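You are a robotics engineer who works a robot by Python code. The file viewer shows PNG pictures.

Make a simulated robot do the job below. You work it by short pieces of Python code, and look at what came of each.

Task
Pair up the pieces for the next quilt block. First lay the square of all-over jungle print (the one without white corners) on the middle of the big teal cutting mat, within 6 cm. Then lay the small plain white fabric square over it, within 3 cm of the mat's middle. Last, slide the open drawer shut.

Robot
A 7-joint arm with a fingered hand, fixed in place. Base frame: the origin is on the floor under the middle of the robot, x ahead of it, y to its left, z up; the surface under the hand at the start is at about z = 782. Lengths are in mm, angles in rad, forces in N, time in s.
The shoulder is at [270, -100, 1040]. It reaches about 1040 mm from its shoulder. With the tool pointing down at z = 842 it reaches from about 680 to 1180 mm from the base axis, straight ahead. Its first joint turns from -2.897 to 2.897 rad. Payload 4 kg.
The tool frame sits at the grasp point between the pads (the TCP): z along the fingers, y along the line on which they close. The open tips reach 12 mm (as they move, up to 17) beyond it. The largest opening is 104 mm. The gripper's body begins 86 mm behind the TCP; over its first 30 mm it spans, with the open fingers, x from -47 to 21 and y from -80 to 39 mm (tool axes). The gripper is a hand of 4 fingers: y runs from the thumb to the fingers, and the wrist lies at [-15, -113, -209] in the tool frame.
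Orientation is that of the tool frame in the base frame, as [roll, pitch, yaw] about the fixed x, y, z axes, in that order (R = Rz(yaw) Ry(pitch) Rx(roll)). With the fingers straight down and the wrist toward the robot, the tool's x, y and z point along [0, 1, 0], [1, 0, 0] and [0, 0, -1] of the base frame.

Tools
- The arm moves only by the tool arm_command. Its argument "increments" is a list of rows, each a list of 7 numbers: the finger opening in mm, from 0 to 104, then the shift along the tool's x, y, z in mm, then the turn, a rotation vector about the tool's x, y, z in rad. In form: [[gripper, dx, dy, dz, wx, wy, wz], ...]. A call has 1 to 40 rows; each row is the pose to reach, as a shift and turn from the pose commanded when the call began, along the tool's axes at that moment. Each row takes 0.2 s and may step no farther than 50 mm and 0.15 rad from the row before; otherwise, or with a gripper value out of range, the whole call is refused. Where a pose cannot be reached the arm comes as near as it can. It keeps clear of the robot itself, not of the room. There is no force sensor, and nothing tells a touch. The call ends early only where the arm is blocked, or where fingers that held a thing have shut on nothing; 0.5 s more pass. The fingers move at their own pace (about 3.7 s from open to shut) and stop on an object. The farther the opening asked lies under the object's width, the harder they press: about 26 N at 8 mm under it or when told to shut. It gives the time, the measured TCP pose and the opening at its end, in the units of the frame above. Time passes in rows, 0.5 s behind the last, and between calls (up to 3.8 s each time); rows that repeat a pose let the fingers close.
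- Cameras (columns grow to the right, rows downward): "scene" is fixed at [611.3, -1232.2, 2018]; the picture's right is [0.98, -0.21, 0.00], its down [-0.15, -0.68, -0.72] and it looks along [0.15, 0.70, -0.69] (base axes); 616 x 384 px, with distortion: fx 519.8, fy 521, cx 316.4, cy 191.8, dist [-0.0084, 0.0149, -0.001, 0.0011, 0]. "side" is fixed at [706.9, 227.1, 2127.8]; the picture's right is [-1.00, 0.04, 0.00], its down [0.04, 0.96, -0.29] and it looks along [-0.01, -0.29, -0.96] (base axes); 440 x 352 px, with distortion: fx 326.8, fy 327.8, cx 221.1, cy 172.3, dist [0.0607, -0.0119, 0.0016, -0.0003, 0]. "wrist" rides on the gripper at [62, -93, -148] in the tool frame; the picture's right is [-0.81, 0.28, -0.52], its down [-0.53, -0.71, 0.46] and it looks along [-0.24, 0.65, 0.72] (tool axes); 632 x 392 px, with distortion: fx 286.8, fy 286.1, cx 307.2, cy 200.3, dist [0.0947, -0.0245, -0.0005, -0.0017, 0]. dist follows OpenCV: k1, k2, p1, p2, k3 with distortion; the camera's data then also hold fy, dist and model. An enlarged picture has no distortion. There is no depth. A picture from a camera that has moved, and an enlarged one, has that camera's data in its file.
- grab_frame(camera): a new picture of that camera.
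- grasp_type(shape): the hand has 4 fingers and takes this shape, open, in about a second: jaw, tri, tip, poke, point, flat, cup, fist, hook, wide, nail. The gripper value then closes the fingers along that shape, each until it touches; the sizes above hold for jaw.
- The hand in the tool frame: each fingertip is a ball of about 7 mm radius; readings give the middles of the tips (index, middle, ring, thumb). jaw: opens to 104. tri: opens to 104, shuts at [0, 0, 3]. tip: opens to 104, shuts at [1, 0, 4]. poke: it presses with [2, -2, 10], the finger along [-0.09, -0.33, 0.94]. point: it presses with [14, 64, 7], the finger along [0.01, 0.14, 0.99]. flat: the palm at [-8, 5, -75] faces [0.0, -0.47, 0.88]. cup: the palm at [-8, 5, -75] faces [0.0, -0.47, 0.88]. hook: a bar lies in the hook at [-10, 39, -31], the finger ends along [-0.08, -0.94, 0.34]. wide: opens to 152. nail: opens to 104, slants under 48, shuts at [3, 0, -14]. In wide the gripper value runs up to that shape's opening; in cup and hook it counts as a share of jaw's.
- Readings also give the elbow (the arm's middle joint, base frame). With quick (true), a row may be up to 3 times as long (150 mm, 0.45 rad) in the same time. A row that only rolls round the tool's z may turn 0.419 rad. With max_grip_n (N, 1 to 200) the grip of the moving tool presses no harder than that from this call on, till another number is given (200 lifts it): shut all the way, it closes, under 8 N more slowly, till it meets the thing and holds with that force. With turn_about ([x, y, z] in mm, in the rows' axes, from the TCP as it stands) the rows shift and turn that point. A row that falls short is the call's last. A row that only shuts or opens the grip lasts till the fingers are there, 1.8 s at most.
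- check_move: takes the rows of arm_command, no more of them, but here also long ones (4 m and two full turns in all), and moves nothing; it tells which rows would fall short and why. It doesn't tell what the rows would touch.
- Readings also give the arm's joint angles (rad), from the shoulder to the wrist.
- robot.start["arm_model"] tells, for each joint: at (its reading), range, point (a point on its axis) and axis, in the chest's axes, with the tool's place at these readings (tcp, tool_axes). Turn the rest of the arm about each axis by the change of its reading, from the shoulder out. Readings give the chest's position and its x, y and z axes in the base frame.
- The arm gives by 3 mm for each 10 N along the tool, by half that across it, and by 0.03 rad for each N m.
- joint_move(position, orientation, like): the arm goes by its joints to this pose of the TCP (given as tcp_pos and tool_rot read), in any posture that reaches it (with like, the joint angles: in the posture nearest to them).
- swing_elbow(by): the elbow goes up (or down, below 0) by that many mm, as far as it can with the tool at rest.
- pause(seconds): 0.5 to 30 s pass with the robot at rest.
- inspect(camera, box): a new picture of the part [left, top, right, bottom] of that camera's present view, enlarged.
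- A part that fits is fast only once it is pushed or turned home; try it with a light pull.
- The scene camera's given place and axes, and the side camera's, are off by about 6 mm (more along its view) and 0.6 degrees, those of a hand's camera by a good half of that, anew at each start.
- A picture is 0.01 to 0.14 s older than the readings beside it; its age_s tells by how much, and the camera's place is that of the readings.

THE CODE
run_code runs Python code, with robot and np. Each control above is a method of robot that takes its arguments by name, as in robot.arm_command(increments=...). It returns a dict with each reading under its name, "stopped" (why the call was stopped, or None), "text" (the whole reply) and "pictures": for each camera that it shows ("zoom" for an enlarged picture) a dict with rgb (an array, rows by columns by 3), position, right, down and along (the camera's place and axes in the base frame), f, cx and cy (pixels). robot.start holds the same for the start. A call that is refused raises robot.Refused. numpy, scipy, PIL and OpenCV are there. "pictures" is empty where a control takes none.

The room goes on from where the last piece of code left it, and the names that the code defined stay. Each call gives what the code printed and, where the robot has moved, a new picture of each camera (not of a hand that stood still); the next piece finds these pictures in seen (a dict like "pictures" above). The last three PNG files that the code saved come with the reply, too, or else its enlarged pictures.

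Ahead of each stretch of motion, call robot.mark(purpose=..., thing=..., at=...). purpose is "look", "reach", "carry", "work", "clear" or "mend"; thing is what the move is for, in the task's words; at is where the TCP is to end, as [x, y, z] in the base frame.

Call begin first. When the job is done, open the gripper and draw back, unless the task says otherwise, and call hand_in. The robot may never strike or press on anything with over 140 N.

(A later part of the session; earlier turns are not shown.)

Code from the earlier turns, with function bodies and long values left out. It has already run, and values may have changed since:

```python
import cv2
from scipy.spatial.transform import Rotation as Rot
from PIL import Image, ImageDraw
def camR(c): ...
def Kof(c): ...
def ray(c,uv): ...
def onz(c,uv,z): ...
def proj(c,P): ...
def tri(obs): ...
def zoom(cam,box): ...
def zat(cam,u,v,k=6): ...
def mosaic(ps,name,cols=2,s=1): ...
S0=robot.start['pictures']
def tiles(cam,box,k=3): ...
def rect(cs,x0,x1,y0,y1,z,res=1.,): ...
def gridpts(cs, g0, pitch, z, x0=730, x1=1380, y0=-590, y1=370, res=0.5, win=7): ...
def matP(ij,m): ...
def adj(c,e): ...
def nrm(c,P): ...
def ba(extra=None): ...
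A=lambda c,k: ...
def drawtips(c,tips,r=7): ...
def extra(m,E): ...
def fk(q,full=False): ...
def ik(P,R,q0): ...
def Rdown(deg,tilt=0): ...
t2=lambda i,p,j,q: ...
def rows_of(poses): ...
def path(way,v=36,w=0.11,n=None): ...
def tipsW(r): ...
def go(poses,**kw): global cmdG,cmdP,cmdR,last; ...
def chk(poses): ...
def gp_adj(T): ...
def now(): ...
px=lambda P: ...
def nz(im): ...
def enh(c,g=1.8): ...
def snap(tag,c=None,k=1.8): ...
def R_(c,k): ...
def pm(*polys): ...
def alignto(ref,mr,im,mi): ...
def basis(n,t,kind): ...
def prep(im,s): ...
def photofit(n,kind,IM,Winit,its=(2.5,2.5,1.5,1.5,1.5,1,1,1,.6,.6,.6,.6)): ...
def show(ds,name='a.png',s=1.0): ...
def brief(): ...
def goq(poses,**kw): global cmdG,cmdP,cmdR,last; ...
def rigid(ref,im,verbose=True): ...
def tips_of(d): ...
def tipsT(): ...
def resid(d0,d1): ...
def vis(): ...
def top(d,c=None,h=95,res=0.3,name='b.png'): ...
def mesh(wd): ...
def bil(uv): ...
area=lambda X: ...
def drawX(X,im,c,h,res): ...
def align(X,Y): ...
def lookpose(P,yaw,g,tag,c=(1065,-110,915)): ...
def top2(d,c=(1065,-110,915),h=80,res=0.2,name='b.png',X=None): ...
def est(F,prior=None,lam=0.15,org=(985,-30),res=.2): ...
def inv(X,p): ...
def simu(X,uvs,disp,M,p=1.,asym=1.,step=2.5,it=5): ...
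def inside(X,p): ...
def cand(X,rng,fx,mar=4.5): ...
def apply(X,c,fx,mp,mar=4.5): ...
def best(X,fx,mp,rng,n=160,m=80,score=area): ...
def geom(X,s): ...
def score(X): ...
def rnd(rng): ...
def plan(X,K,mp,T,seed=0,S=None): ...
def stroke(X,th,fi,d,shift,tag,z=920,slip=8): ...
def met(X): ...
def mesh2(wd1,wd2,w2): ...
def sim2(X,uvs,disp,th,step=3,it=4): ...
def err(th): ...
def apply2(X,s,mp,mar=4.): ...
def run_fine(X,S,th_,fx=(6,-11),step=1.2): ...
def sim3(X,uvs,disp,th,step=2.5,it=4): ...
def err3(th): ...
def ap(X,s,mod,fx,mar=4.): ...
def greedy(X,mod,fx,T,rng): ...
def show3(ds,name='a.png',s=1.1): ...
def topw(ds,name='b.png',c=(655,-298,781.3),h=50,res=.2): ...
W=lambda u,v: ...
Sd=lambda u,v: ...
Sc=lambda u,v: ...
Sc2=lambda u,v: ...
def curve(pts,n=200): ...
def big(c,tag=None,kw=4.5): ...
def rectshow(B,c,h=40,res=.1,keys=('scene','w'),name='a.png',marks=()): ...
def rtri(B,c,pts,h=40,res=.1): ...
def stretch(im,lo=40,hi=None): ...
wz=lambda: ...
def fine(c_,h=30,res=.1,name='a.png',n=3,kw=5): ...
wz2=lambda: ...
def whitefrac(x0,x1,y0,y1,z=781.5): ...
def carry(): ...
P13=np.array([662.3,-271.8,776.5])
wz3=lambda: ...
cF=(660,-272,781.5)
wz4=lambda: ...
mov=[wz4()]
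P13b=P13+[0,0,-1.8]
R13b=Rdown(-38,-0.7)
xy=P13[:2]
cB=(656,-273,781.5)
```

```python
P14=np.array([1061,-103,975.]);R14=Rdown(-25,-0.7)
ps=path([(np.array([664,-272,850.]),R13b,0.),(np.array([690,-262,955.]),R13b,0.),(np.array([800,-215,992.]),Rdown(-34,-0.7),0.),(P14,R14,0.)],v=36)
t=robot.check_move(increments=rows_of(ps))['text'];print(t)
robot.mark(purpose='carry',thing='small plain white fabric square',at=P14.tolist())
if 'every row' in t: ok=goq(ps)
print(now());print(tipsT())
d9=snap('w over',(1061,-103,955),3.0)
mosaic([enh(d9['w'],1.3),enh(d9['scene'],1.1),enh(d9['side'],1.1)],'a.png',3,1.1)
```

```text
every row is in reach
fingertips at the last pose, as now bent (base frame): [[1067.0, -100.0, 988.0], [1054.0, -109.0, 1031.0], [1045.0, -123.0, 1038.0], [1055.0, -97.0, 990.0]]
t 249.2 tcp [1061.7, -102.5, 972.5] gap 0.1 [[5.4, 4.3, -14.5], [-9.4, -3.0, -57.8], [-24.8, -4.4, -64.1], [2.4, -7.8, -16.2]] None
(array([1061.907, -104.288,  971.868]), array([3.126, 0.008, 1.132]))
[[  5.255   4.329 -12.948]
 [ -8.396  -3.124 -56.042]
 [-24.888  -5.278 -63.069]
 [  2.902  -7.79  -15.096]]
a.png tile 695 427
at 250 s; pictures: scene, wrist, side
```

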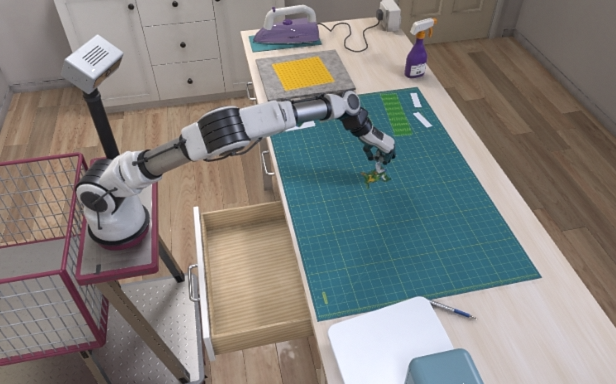

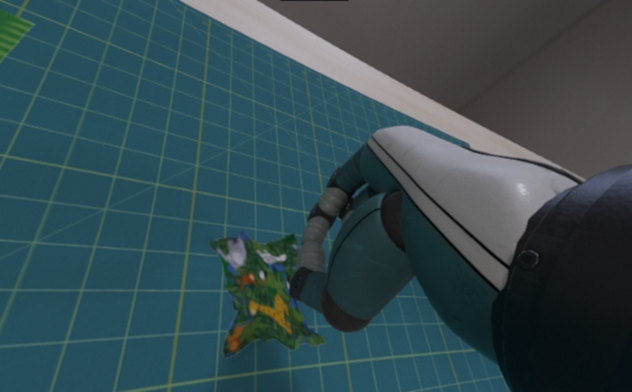

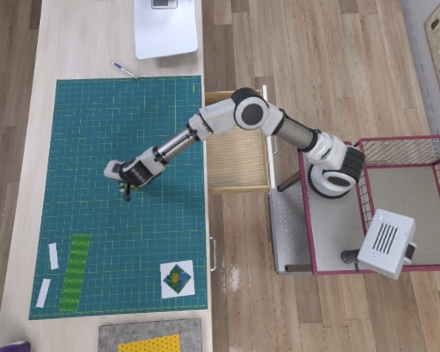

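```python
zc=zat('scene',*proj(A(S0['scene'],'scene'),[1060,-103,945])[0],6)
Image.fromarray(cv2.resize(enh(zc,1.3)[50:330,160:460],None,fx=4,fy=4,interpolation=cv2.INTER_CUBIC)).save('b.png')
mosaic([enh(zat('wrist',290,285,2.6),1.7),enh(d9['side'],1.2)],'c.png',2,1.5)
```

```text
c.png tile 948 583
at 250 s; pictures: b.png, c.png
```

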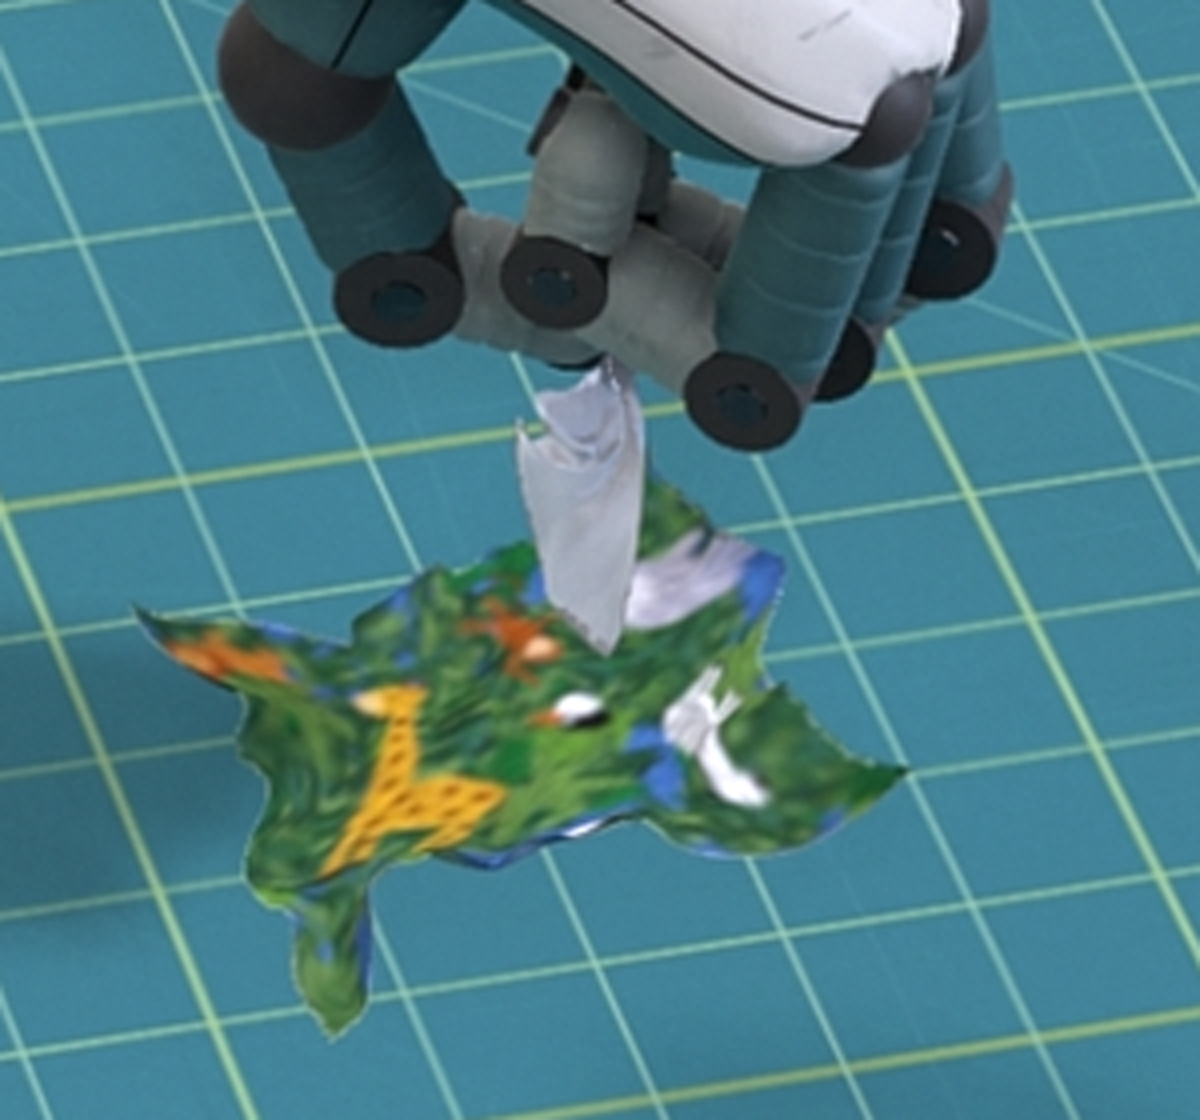

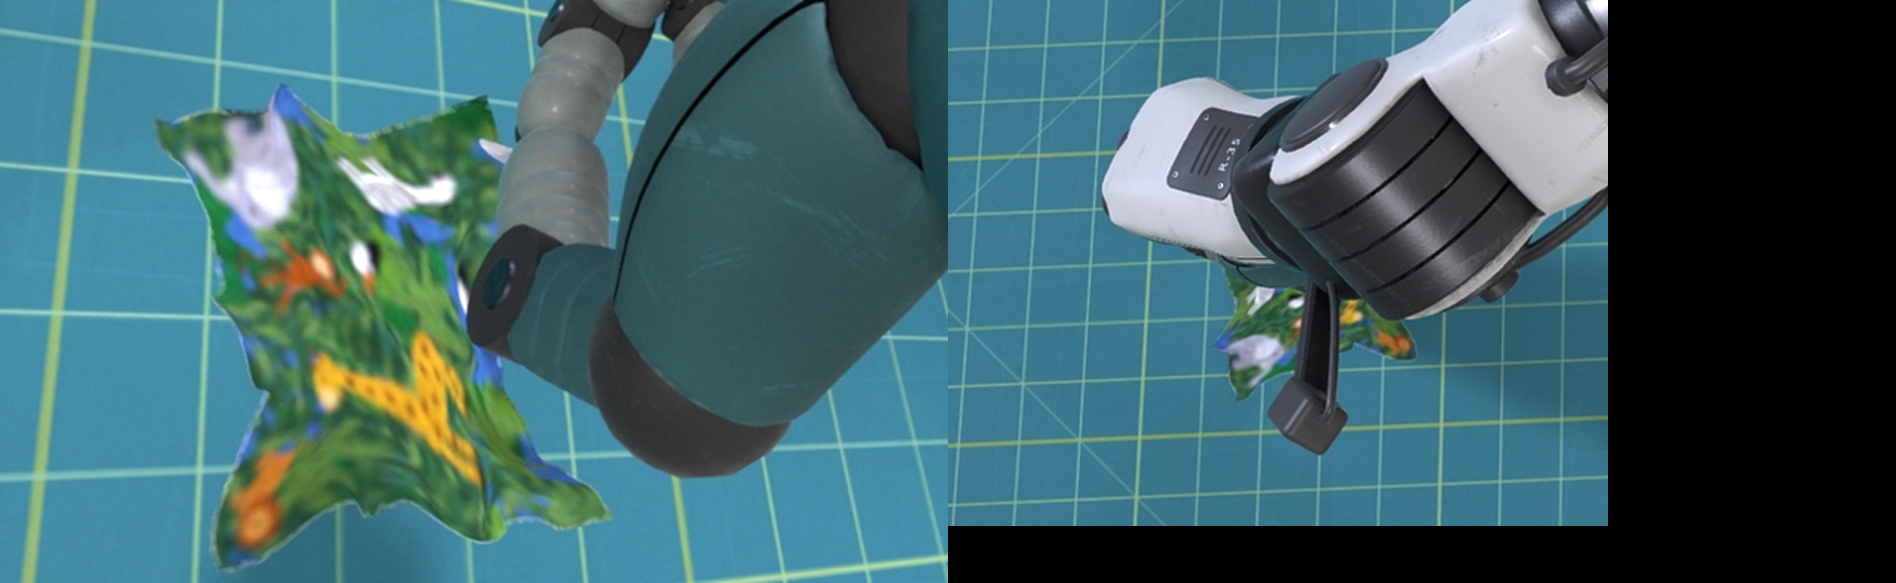

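```python
u0=proj(A(S0['scene'],'scene'),[1060,-103,945])[0]
fr=[zc]
last=robot.pause(seconds=4.0);brief();fr.append(zat('scene',*u0,6))
mosaic([cv2.resize(enh(z_,1.3)[120:240,255:355],None,fx=7,fy=7,interpolation=cv2.INTER_CUBIC) for z_ in fr],'b.png',2)
```

```text
t 253.5 tcp [1061.5, -102.7, 972.3] gap 0.1 [[5.4, 4.3, -14.5], [-9.4, -3.0, -57.8], [-24.8, -4.4, -64.1], [2.4, -7.8, -16.2]] None
b.png tile 700 840
at 254 s; pictures: scene, wrist, side, b.png
```

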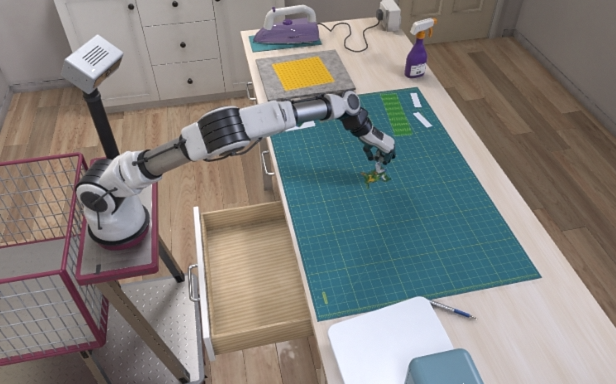

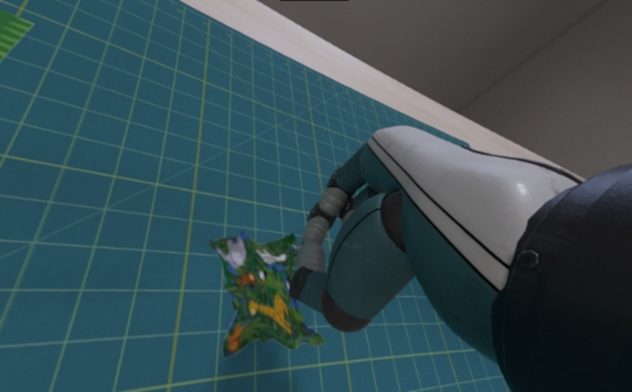

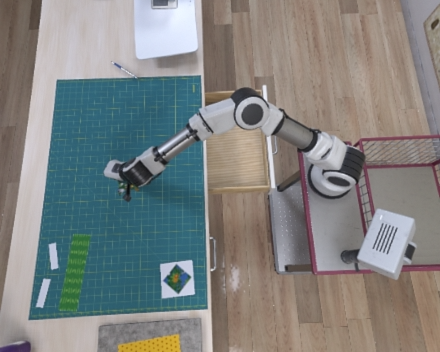

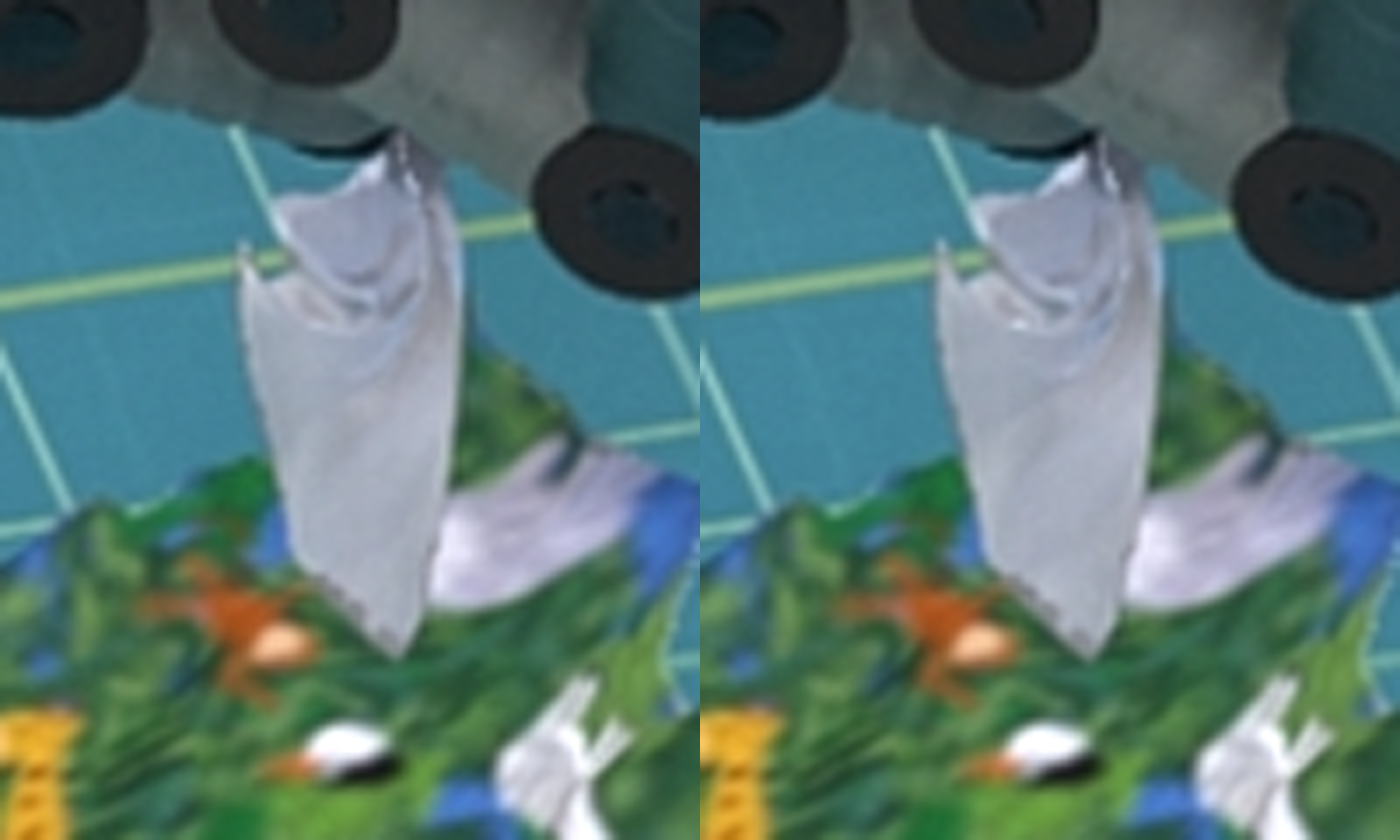

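```python
P15=np.array([1068.5,-87,915.5])
robot.mark(purpose='carry',thing='small plain white fabric square',at=P15.tolist())
ps=path([(np.array([1054,-118,958.]),R14,0.),(np.array([1061,-103,933.]),R14,0.),(P15,R14,0.)],v=11)
ok=goq(ps)
print(now());print(tipsT())
cM=(1060,-98,916.);B39=big(cM,kw=2.4);rectshow(B39,cM,h=60,res=.1875,keys=('scene','side','w'))
```

```text
t 255.8 tcp [1069.6, -86.0, 914.9] gap 0.1 [[5.4, 4.3, -14.5], [-9.4, -3.0, -57.8], [-24.8, -4.4, -64.1], [2.4, -7.8, -16.2]] None
(array([1070.098,  -87.018,  913.312]), array([3.127, 0.007, 1.131]))
[[  5.043   3.869 -12.454]
 [ -8.607  -3.583 -55.548]
 [-24.677  -4.831 -62.564]
 [  2.691  -8.249 -14.602]]
a.png tile 640 640
at 256 s; pictures: scene, wrist, side, a.png
```

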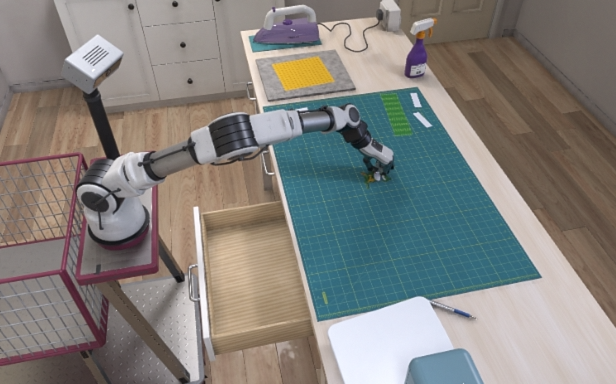

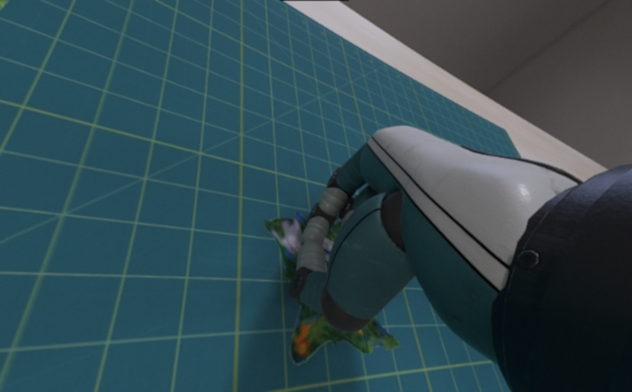

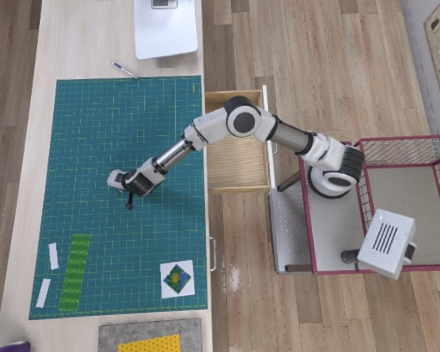

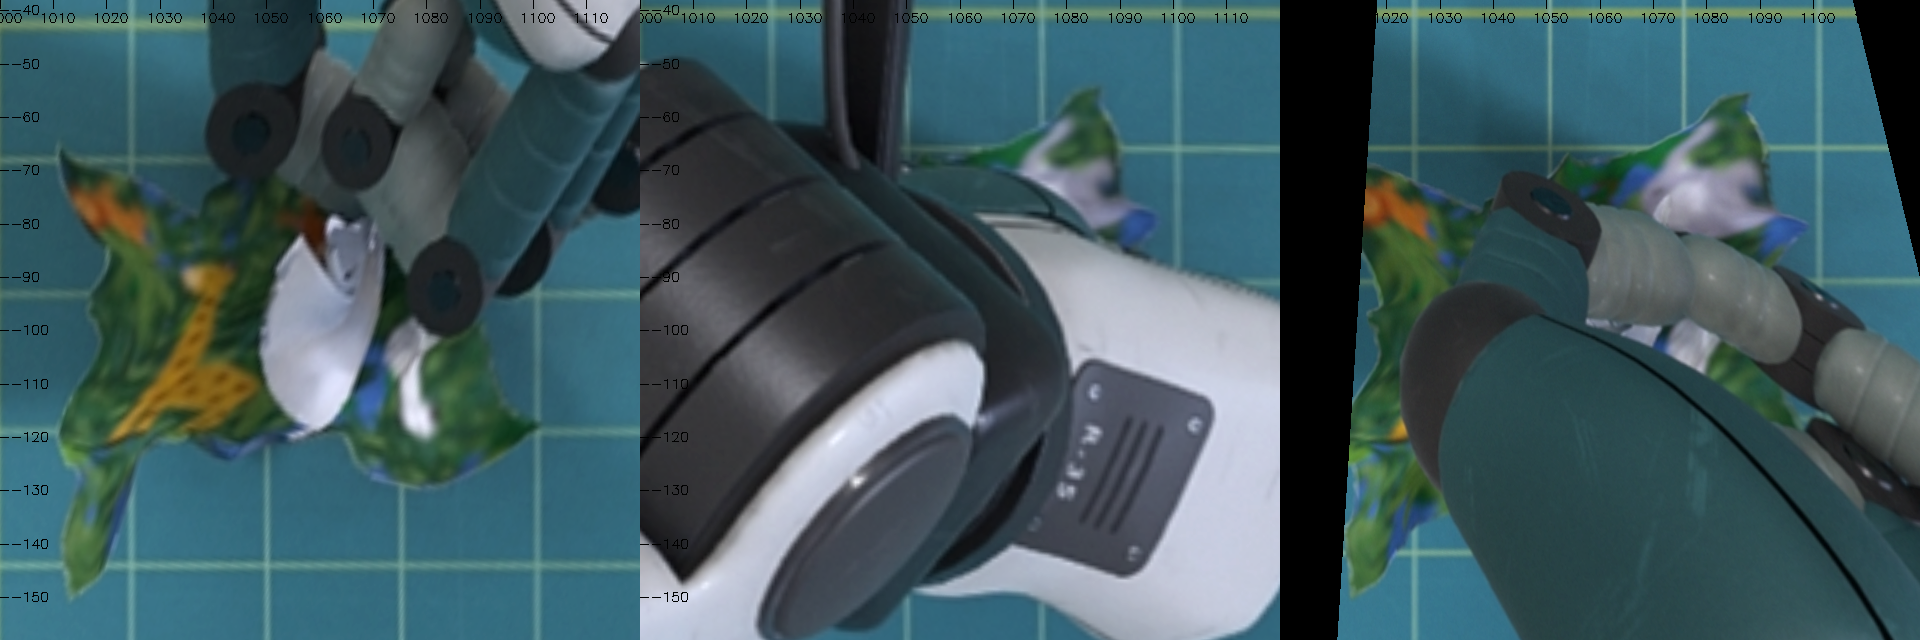

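```python
robot.mark(purpose='clear',thing='small plain white fabric square',at=[1068,-80,968])
ps=[(P15+[0,0,-1],R14,6.),(P15+[0,0,-1],R14,14.),(P15+[0,0,0],R14,22.),(P15+[0,0,5],R14,28.),(P15+[0,1,16],R14,34.),(P15+[0,3,31],R14,40.),(P15+[0,6,45],R14,44.),(P15+[0,7,52],R14,44.)]
ok=goq(ps,max_grip_n=1)
print(now());print(tipsT())
B40=big(cM,kw=2.4);rectshow(B40,cM,h=60,res=.125,keys=('scene','w'))
```

```text
t 258.6 tcp [1069.0, -81.5, 966.5] gap 43.9 [[1.0, 28.5, -13.6], [-9.1, -4.1, -46.7], [-25.2, -6.7, -54.0], [0.6, -29.5, -14.4]] None
(array([1070.254,  -80.341,  965.677]), array([3.127, 0.005, 1.13 ]))
[[  1.23   28.829 -13.149]
 [ -8.607  -3.705 -45.549]
 [-24.616  -7.176 -53.592]
 [  1.489 -29.767 -13.865]]
a.png tile 960 960
at 259 s; pictures: scene, wrist, side, a.png
```

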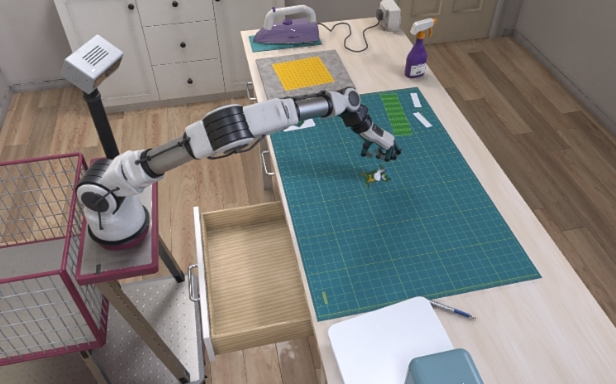

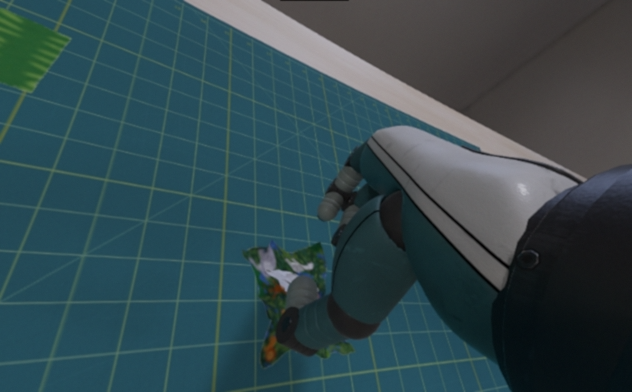

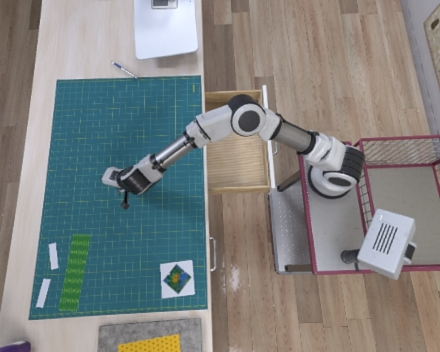

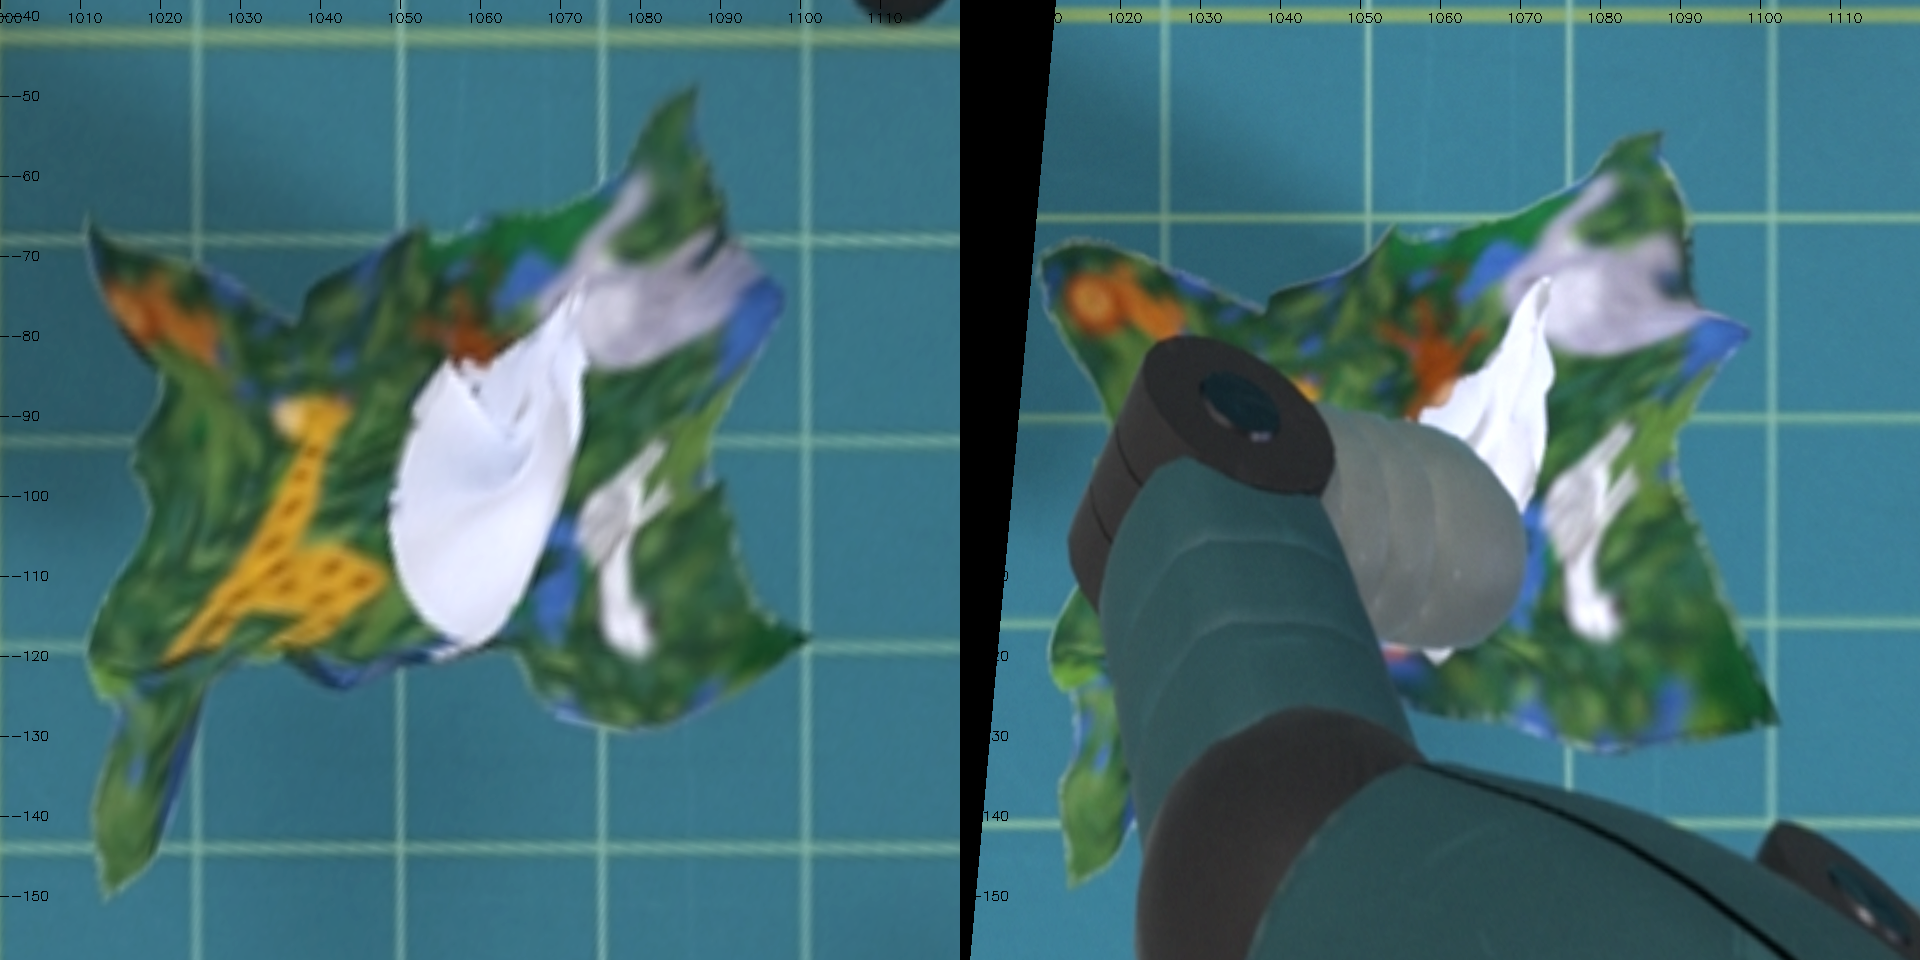

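```python
Z={}
for nm,c_ in(('open',(470,-300,830)),('shut',(735,160,830))):
    Z[nm]=(A(zat('scene',*proj(A(S0['scene'],'scene'),c_)[0],5),'scene'),A(zat('side',*proj(A(S0['side'],'side'),c_)[0],5),'side'))
mosaic([enh(Z[n][i],1.15) for n in Z for i in(0,1)],'a.png',2,1.5)
mosaic([enh(zat('scene',230,260,2.2),1.15),enh(zat('side',260,170,2.0),1.15)],'b.png',2,1.7)
print(last['text'])
```

```text
a.png tile 924 577
b.png tile 1047 654
time_s: 258.6
tcp_pos: [1069.0, -81.5, 966.5]
tool_rot: [3.125, 0.005, 1.132]
finger_gap: 43.9
shape: nail
fingertips: [[1.0, 28.5, -13.6], [-9.1, -4.1, -46.7], [-25.2, -6.7, -54.0], [0.6, -29.5, -14.4]]
joint angles: [0.374, 0.983, 0.923, 1.223, 1.721, -0.981, -1.89]
elbow: [623.4, -204.9, 1255.9]
joints allow a turn about the tool's z of: [1.047, -0.873]
chest position: [272.8, -0.8, 1038.5]
chest axes: [[1.0, 0.0, -0.002], [0.0, 1.0, 0.001], [0.002, -0.001, 1.0]]
at 259 s; pictures: a.png
```

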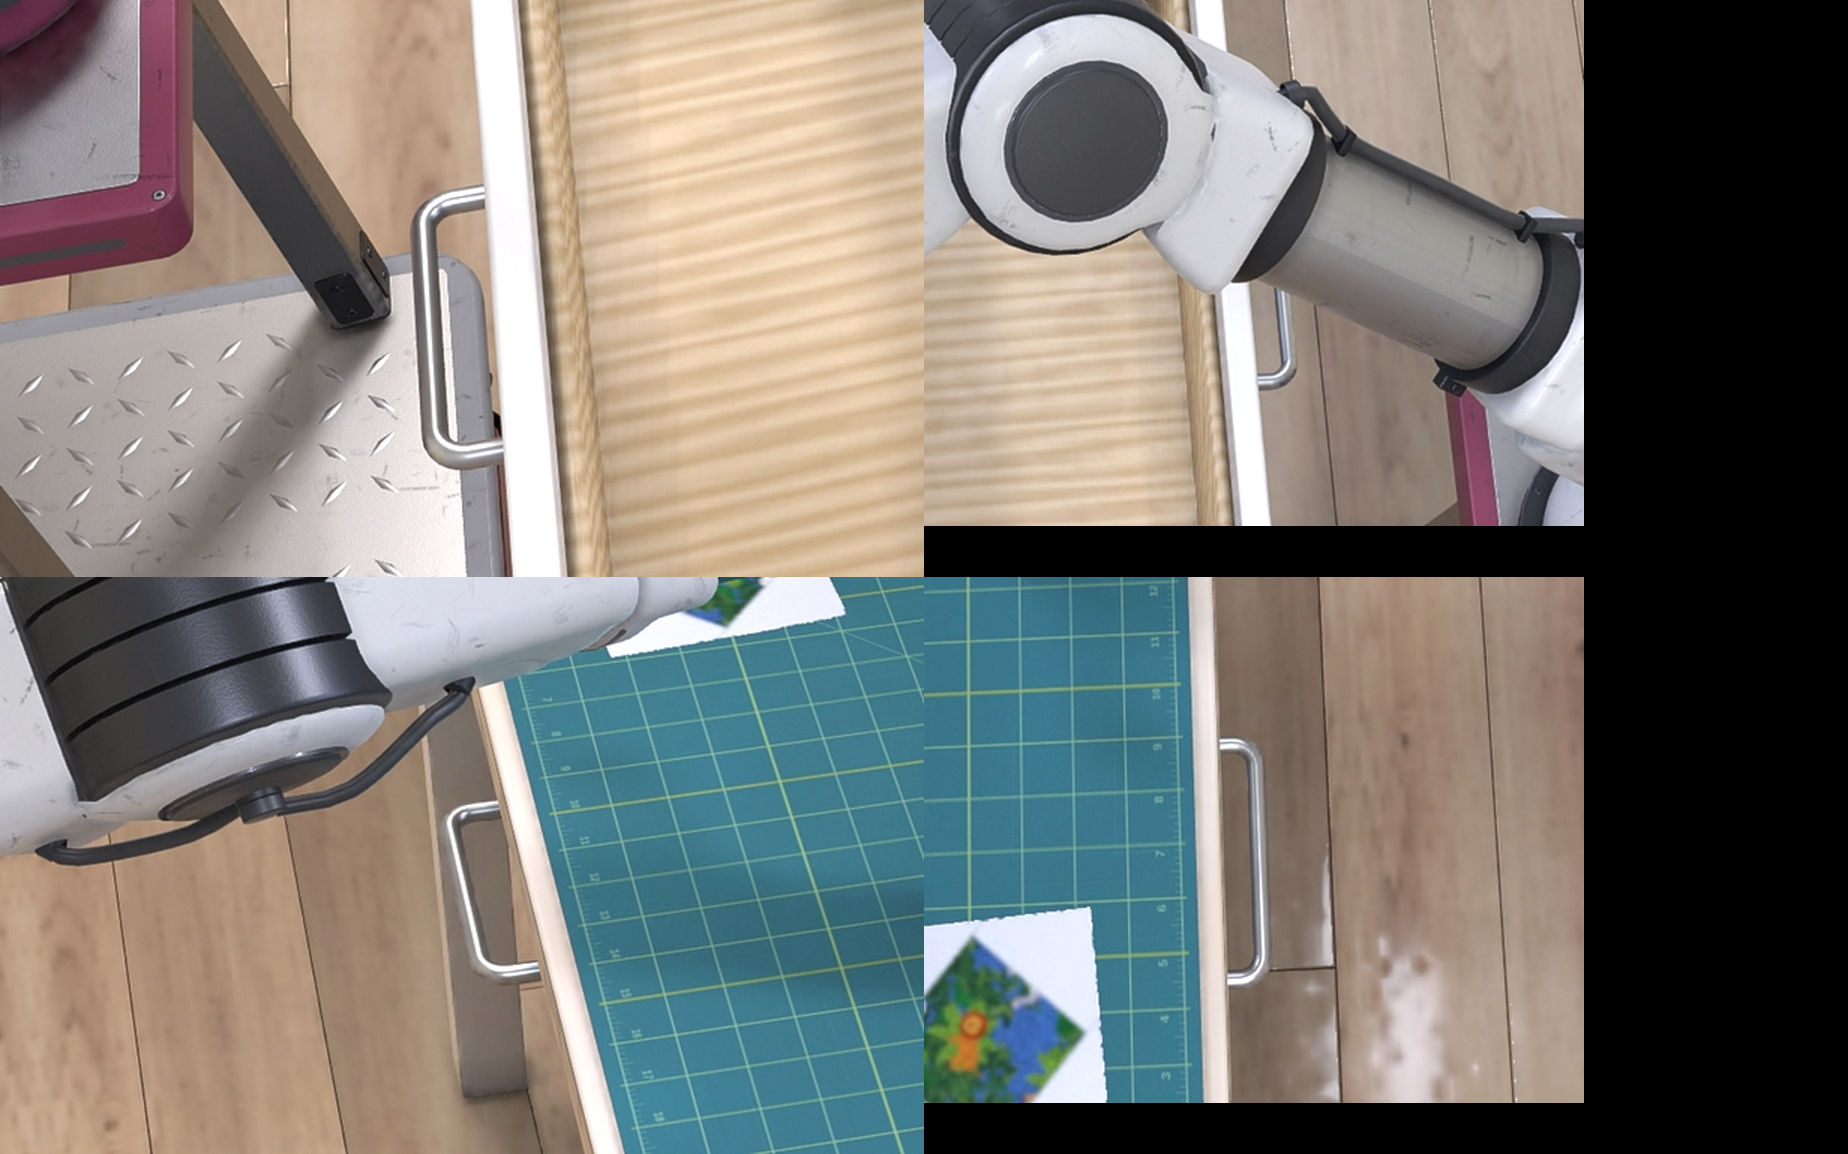

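View /workdir/runs/start0/a.png

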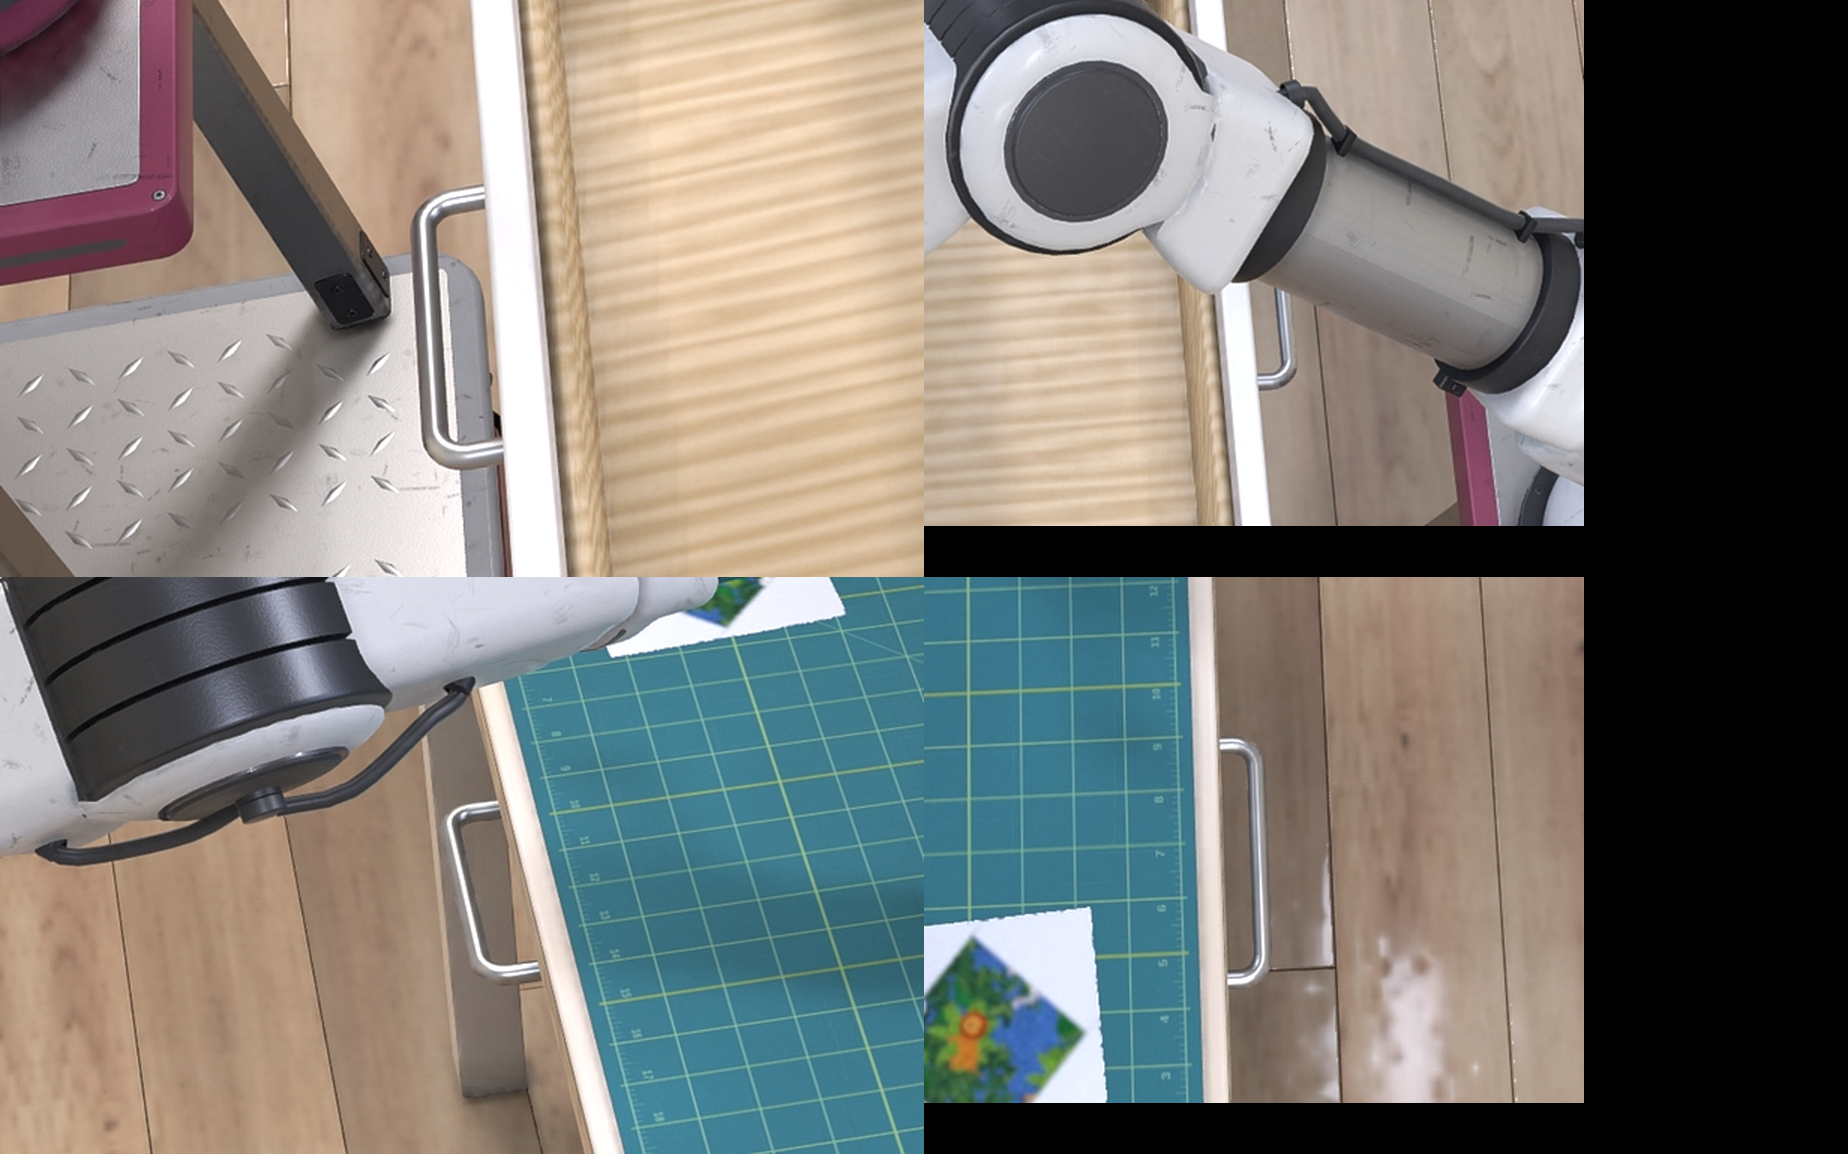

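```python
q=lambda u,v:((u+.5)/1.5-.5,(v+.5)/1.5-.5)
so,do=Z['open'];ss,ds=Z['shut']
a=tri([(so,q(470,197)),(do,q(346,381))]);print('open N post',a)
print('open bar',onz(so,q(428,330),a[0][2]),onz(do,q(362,340),a[0][2]),'S post',onz(so,q(480,455),a[0][2]))
b=tri([(ss,q(485,232)),(ds,q(316,401))]);c=tri([(ss,q(520,396)),(ds,q(308,168))]);print('shut posts',b,c)
print('shut bar',onz(ds,q(335,283),b[0][2]),onz(ss,q(465,315),b[0][2]))
print('panel top edges',onz(so,q(497,290),877),onz(so,q(543,290),877),onz(do,q(333,400),877),onz(do,q(303,400),877))
print('table edge',onz(ds,q(299,283),912),onz(ss,q(545,330),912))
print('stand corner',tri([(so,q(178,215)),(do,q(540,305))]))
for z in(880,900):print(z,onz(so,q(178,218),z),onz(so,q(192,100),z-30),onz(do,q(540,470),z))
```

```text
open N post (array([ 468.593, -236.595,  806.041]), [3.5, 3.5])
open bar [ 453.108 -297.489  806.041] [ 453.485 -261.357  806.041] S post [ 469.065 -358.243  806.041]
shut posts (array([750.701, 225.702, 806.2  ]), [3.6, 3.6]) (array([749.745, 106.776, 804.364]), [2.6, 2.6])
shut bar [735.063 167.094 806.2  ] [735.653 166.876 806.2  ]
panel top edges [ 487.36  -339.635  877.   ] [ 503.481 -343.234  877.   ] [ 486.208 -201.049  877.   ] [ 502.559 -201.771  877.   ]
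table edge [750.422 171.211 912.   ] [756.99   27.887 912.   ]
stand corner (array([ 365.973, -259.951,  853.967]), [4.9, 4.9])
880 [ 376.31 -284.2   880.  ] [ 375.578 -202.738  850.   ] [ 378.679 -155.239  880.   ]
900 [ 380.43  -300.772  900.   ] [ 379.604 -220.279  870.   ] [ 383.977 -149.111  900.   ]
at 259 s; pictures: none, as the robot has not moved
```

View /workdir/runs/start0/b.png

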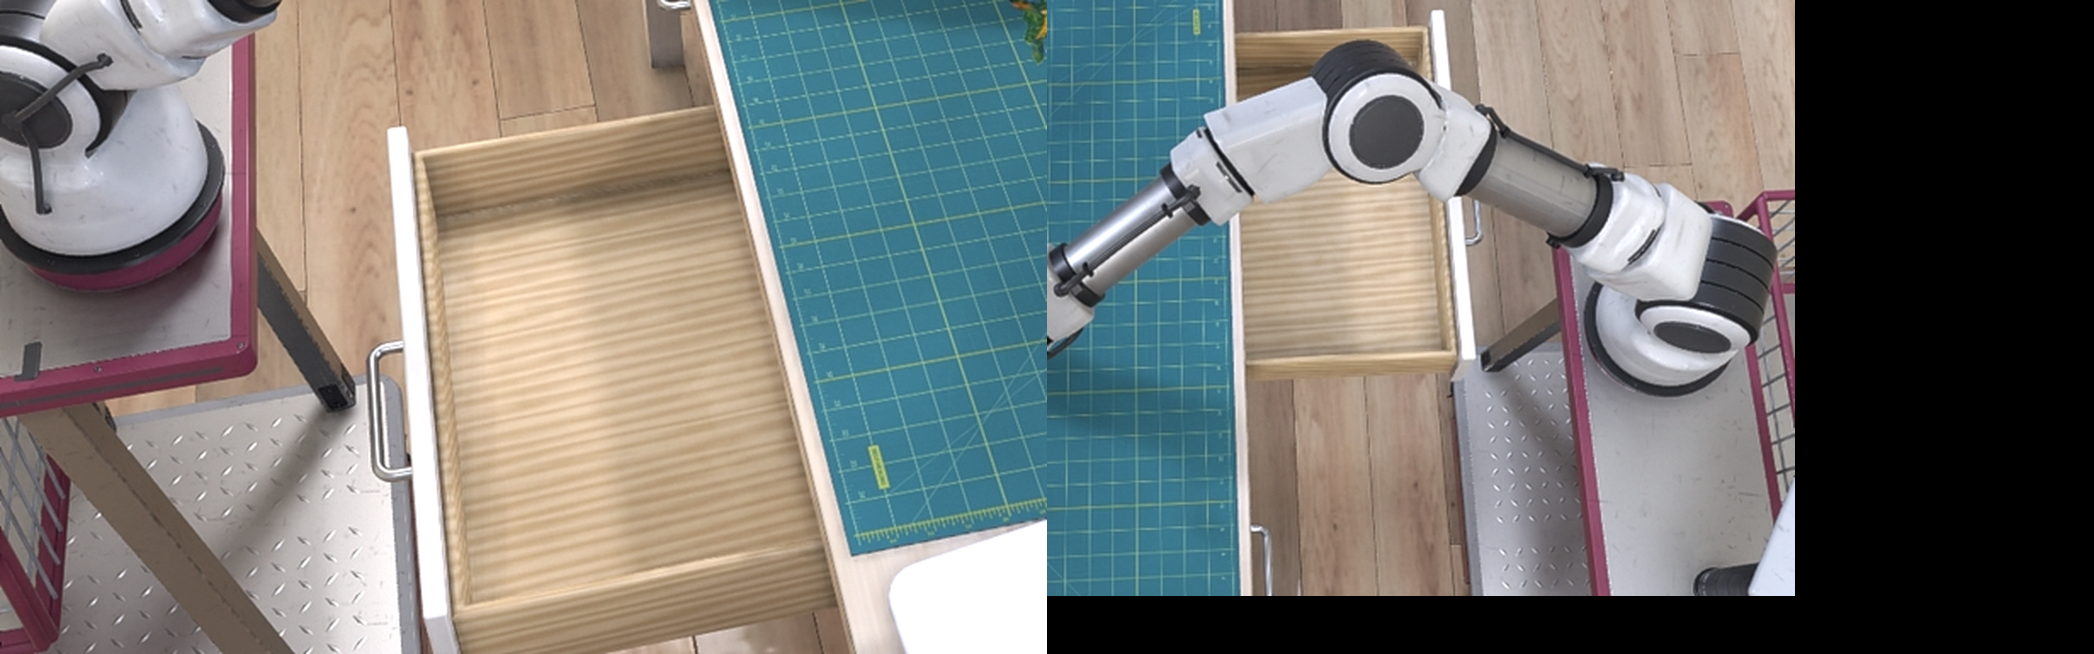

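```python
Ra=Rdown(0,-10);Rb=Rdown(0,-36);print(Ra[:,2],Rb[:,2])
Pa=np.array([428,-425,792.]);Pb=np.array([738,-425,780.])
appr=lambda g:path([(np.array([800,-270,985.]),Rdown(-12,-2),g),(np.array([540,-420,960.]),Rdown(0,-5),g),(np.array([432,-425,895.]),Rdown(0,-8),g),(Pa,Ra,g)],v=40)
ps=appr(44.);chk(ps)
pp=[(Pa+(Pb-Pa)*s,Rdown(0,-10-26*s),44.) for s in np.linspace(0.1,1.05,10)]
chk(ps+pp)
print(np.round([p for p,r,g in ps]))
print(np.round([np.linalg.norm(p+r@[-15,-113,-209]-[270,-100,1040]) for p,r,g in ps+pp]))
```

```text
[ 0.174  0.    -0.985] [ 0.588  0.    -0.809]
24 would fall short: row 19, 20, 21, 22, 23, 24 (row 19: joint 2, 7 at its end (1 is at the shoulder); short by 19.0 mm and 0.017 rad; another posture of the arm reaches the last pose)
fingertips at the last pose, as now bent (base frame): [[454.0, -425.0, 812.0], [416.0, -435.0, 839.0], [412.0, -451.0, 846.0], [396.0, -425.0, 803.0]]
34 would fall short: row 19, 20, 21, 22, 23, 24, 25, 26, 27, 28, 29, 30, 31, 32, 33, 34 (row 19: joint 2, 7 at its end (1 is at the shoulder); short by 19.0 mm and 0.017 rad; another posture of the arm reaches the last pose)
fingertips at the last pose, as now bent (base frame): [[768.0, -425.0, 808.0], [722.0, -435.0, 815.0], [715.0, -451.0, 819.0], [721.0, -425.0, 774.0]]
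[[1058.  -88.  969.]
 [1037. -104.  972.]
 [1006. -128.  976.]
 [ 974. -151.  979.]
 [ 942. -174.  981.]
 [ 910. -197.  983.]
 [ 878. -219.  984.]
 [ 845. -241.  985.]
 [ 812. -263.  985.]
 [ 779. -284.  985.]
 [ 747. -307.  984.]
 [ 715. -331.  982.]
 [ 683. -354.  980.]
 [ 650. -376.  976.]
 [ 616. -396.  972.]
 [ 581. -411.  967.]
 [ 543. -420.  960.]
 [ 505. -422.  950.]
 [ 469. -424.  933.]
 [ 438. -425.  909.]
 [ 430. -425.  871.]
 [ 428. -425.  831.]
 [ 428. -425.  805.]
 [ 428. -425.  792.]]
[692. 671. 639. 608. 578. 549. 522. 496. 472. 451. 434. 421. 412. 405.
 400. 393. 383. 368. 356. 347. 341. 341. 344. 346. 349. 354. 361. 370.
 381. 393. 408. 424. 442. 462.]
at 259 s; pictures: scene, wrist, side
```

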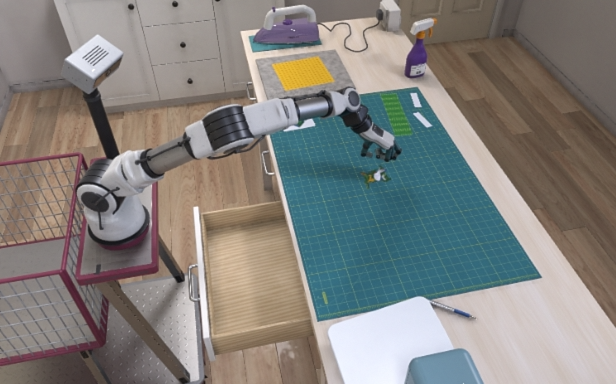

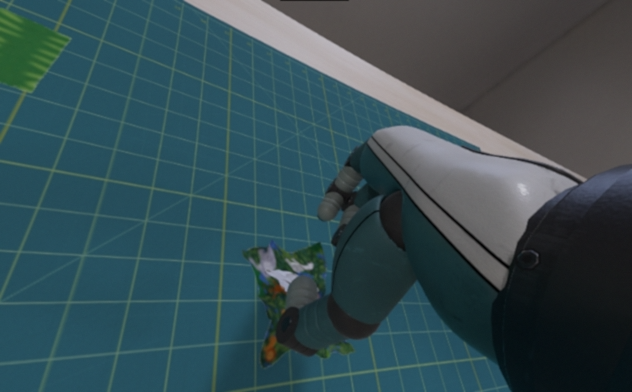

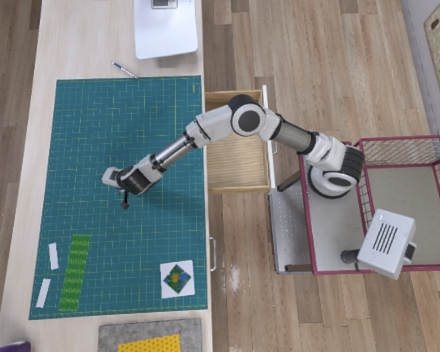

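```python
def lean(yaw,deg): return Rot.from_rotvec([0,-np.radians(deg),0]).as_matrix()@Rdown(yaw,0)
def plan(y,yaw0,l0,yaw1,l1,z=800.,g=44.):
    Pa=np.array([428,y,z]);Pb=np.array([738,y,z-15])
    ps=path([(np.array([800,-80+(y+80)*.55,985.]),lean(-25+(yaw0+25)*.4,l0*.2),g),(np.array([540,y+5,960.]),lean(yaw0,l0*.6),g),(np.array([432,y,895.]),lean(yaw0,l0*.9),g),(Pa,lean(yaw0,l0),g)],v=40)
    pp=[(Pa+(Pb-Pa)*s,lean(yaw0+(yaw1-yaw0)*s,l0+(l1-l0)*s),g) for s in np.linspace(0.1,1.05,10)]
    return ps,pp
for cfg in [(-425,0,0,0,36),(-440,-15,0,0,36),(-460,-30,0,0,36),(-470,-30,8,-10,36),(-480,-45,0,-10,36),(-410,0,-10,0,36),(-300,50,0,10,36)]:
    ps,pp=plan(*cfg);t=robot.check_move(increments=rows_of(ps+pp))['text']
    print(cfg,len(ps),t.split('\n')[0],round(min(np.linalg.norm(p+r@[-15,-113,-209]-[270,-100,1040]) for p,r,g in ps+pp)))
```

```text
(-425, 0, 0, 0, 36) 24 would fall short: row 20, 21, 22, 23, 24, 25, 26, 27, 28, 29, 30, 31, 32, 33, 34 (row 20: joint 2, 7 at its end (1 is at the shoulder); short by 26.0 mm and 0.0 rad; another posture of the arm reaches the last pose) 343
(-440, -15, 0, 0, 36) 24 every row is in reach 329
(-460, -30, 0, 0, 36) 25 every row is in reach 321
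(-470, -30, 8, -10, 36) 25 every row is in reach 328
(-480, -45, 0, -10, 36) 25 every row is in reach 318
(-410, 0, -10, 0, 36) 24 would fall short: row 21, 22, 23, 24, 25, 26, 27, 28, 29, 30, 31, 32, 33, 34 (row 21: the arm would meet the robot's body; short by 11.0 mm and 0.0 rad; another posture of the arm reaches the last pose) 335
(-300, 50, 0, 10, 36) 24 would fall short: row 15, 16, 17, 18, 19, 20, 21, 22, 23, 24, 25, 26, 27, 28, 29, 30, 31, 32, 33, 34 (row 15: joint 2, 7 at its end (1 is at the shoulder); short by 33.0 mm and 0.105 rad; another posture of the arm reaches the last pose) 312
at 259 s; pictures: scene, wrist, side
```

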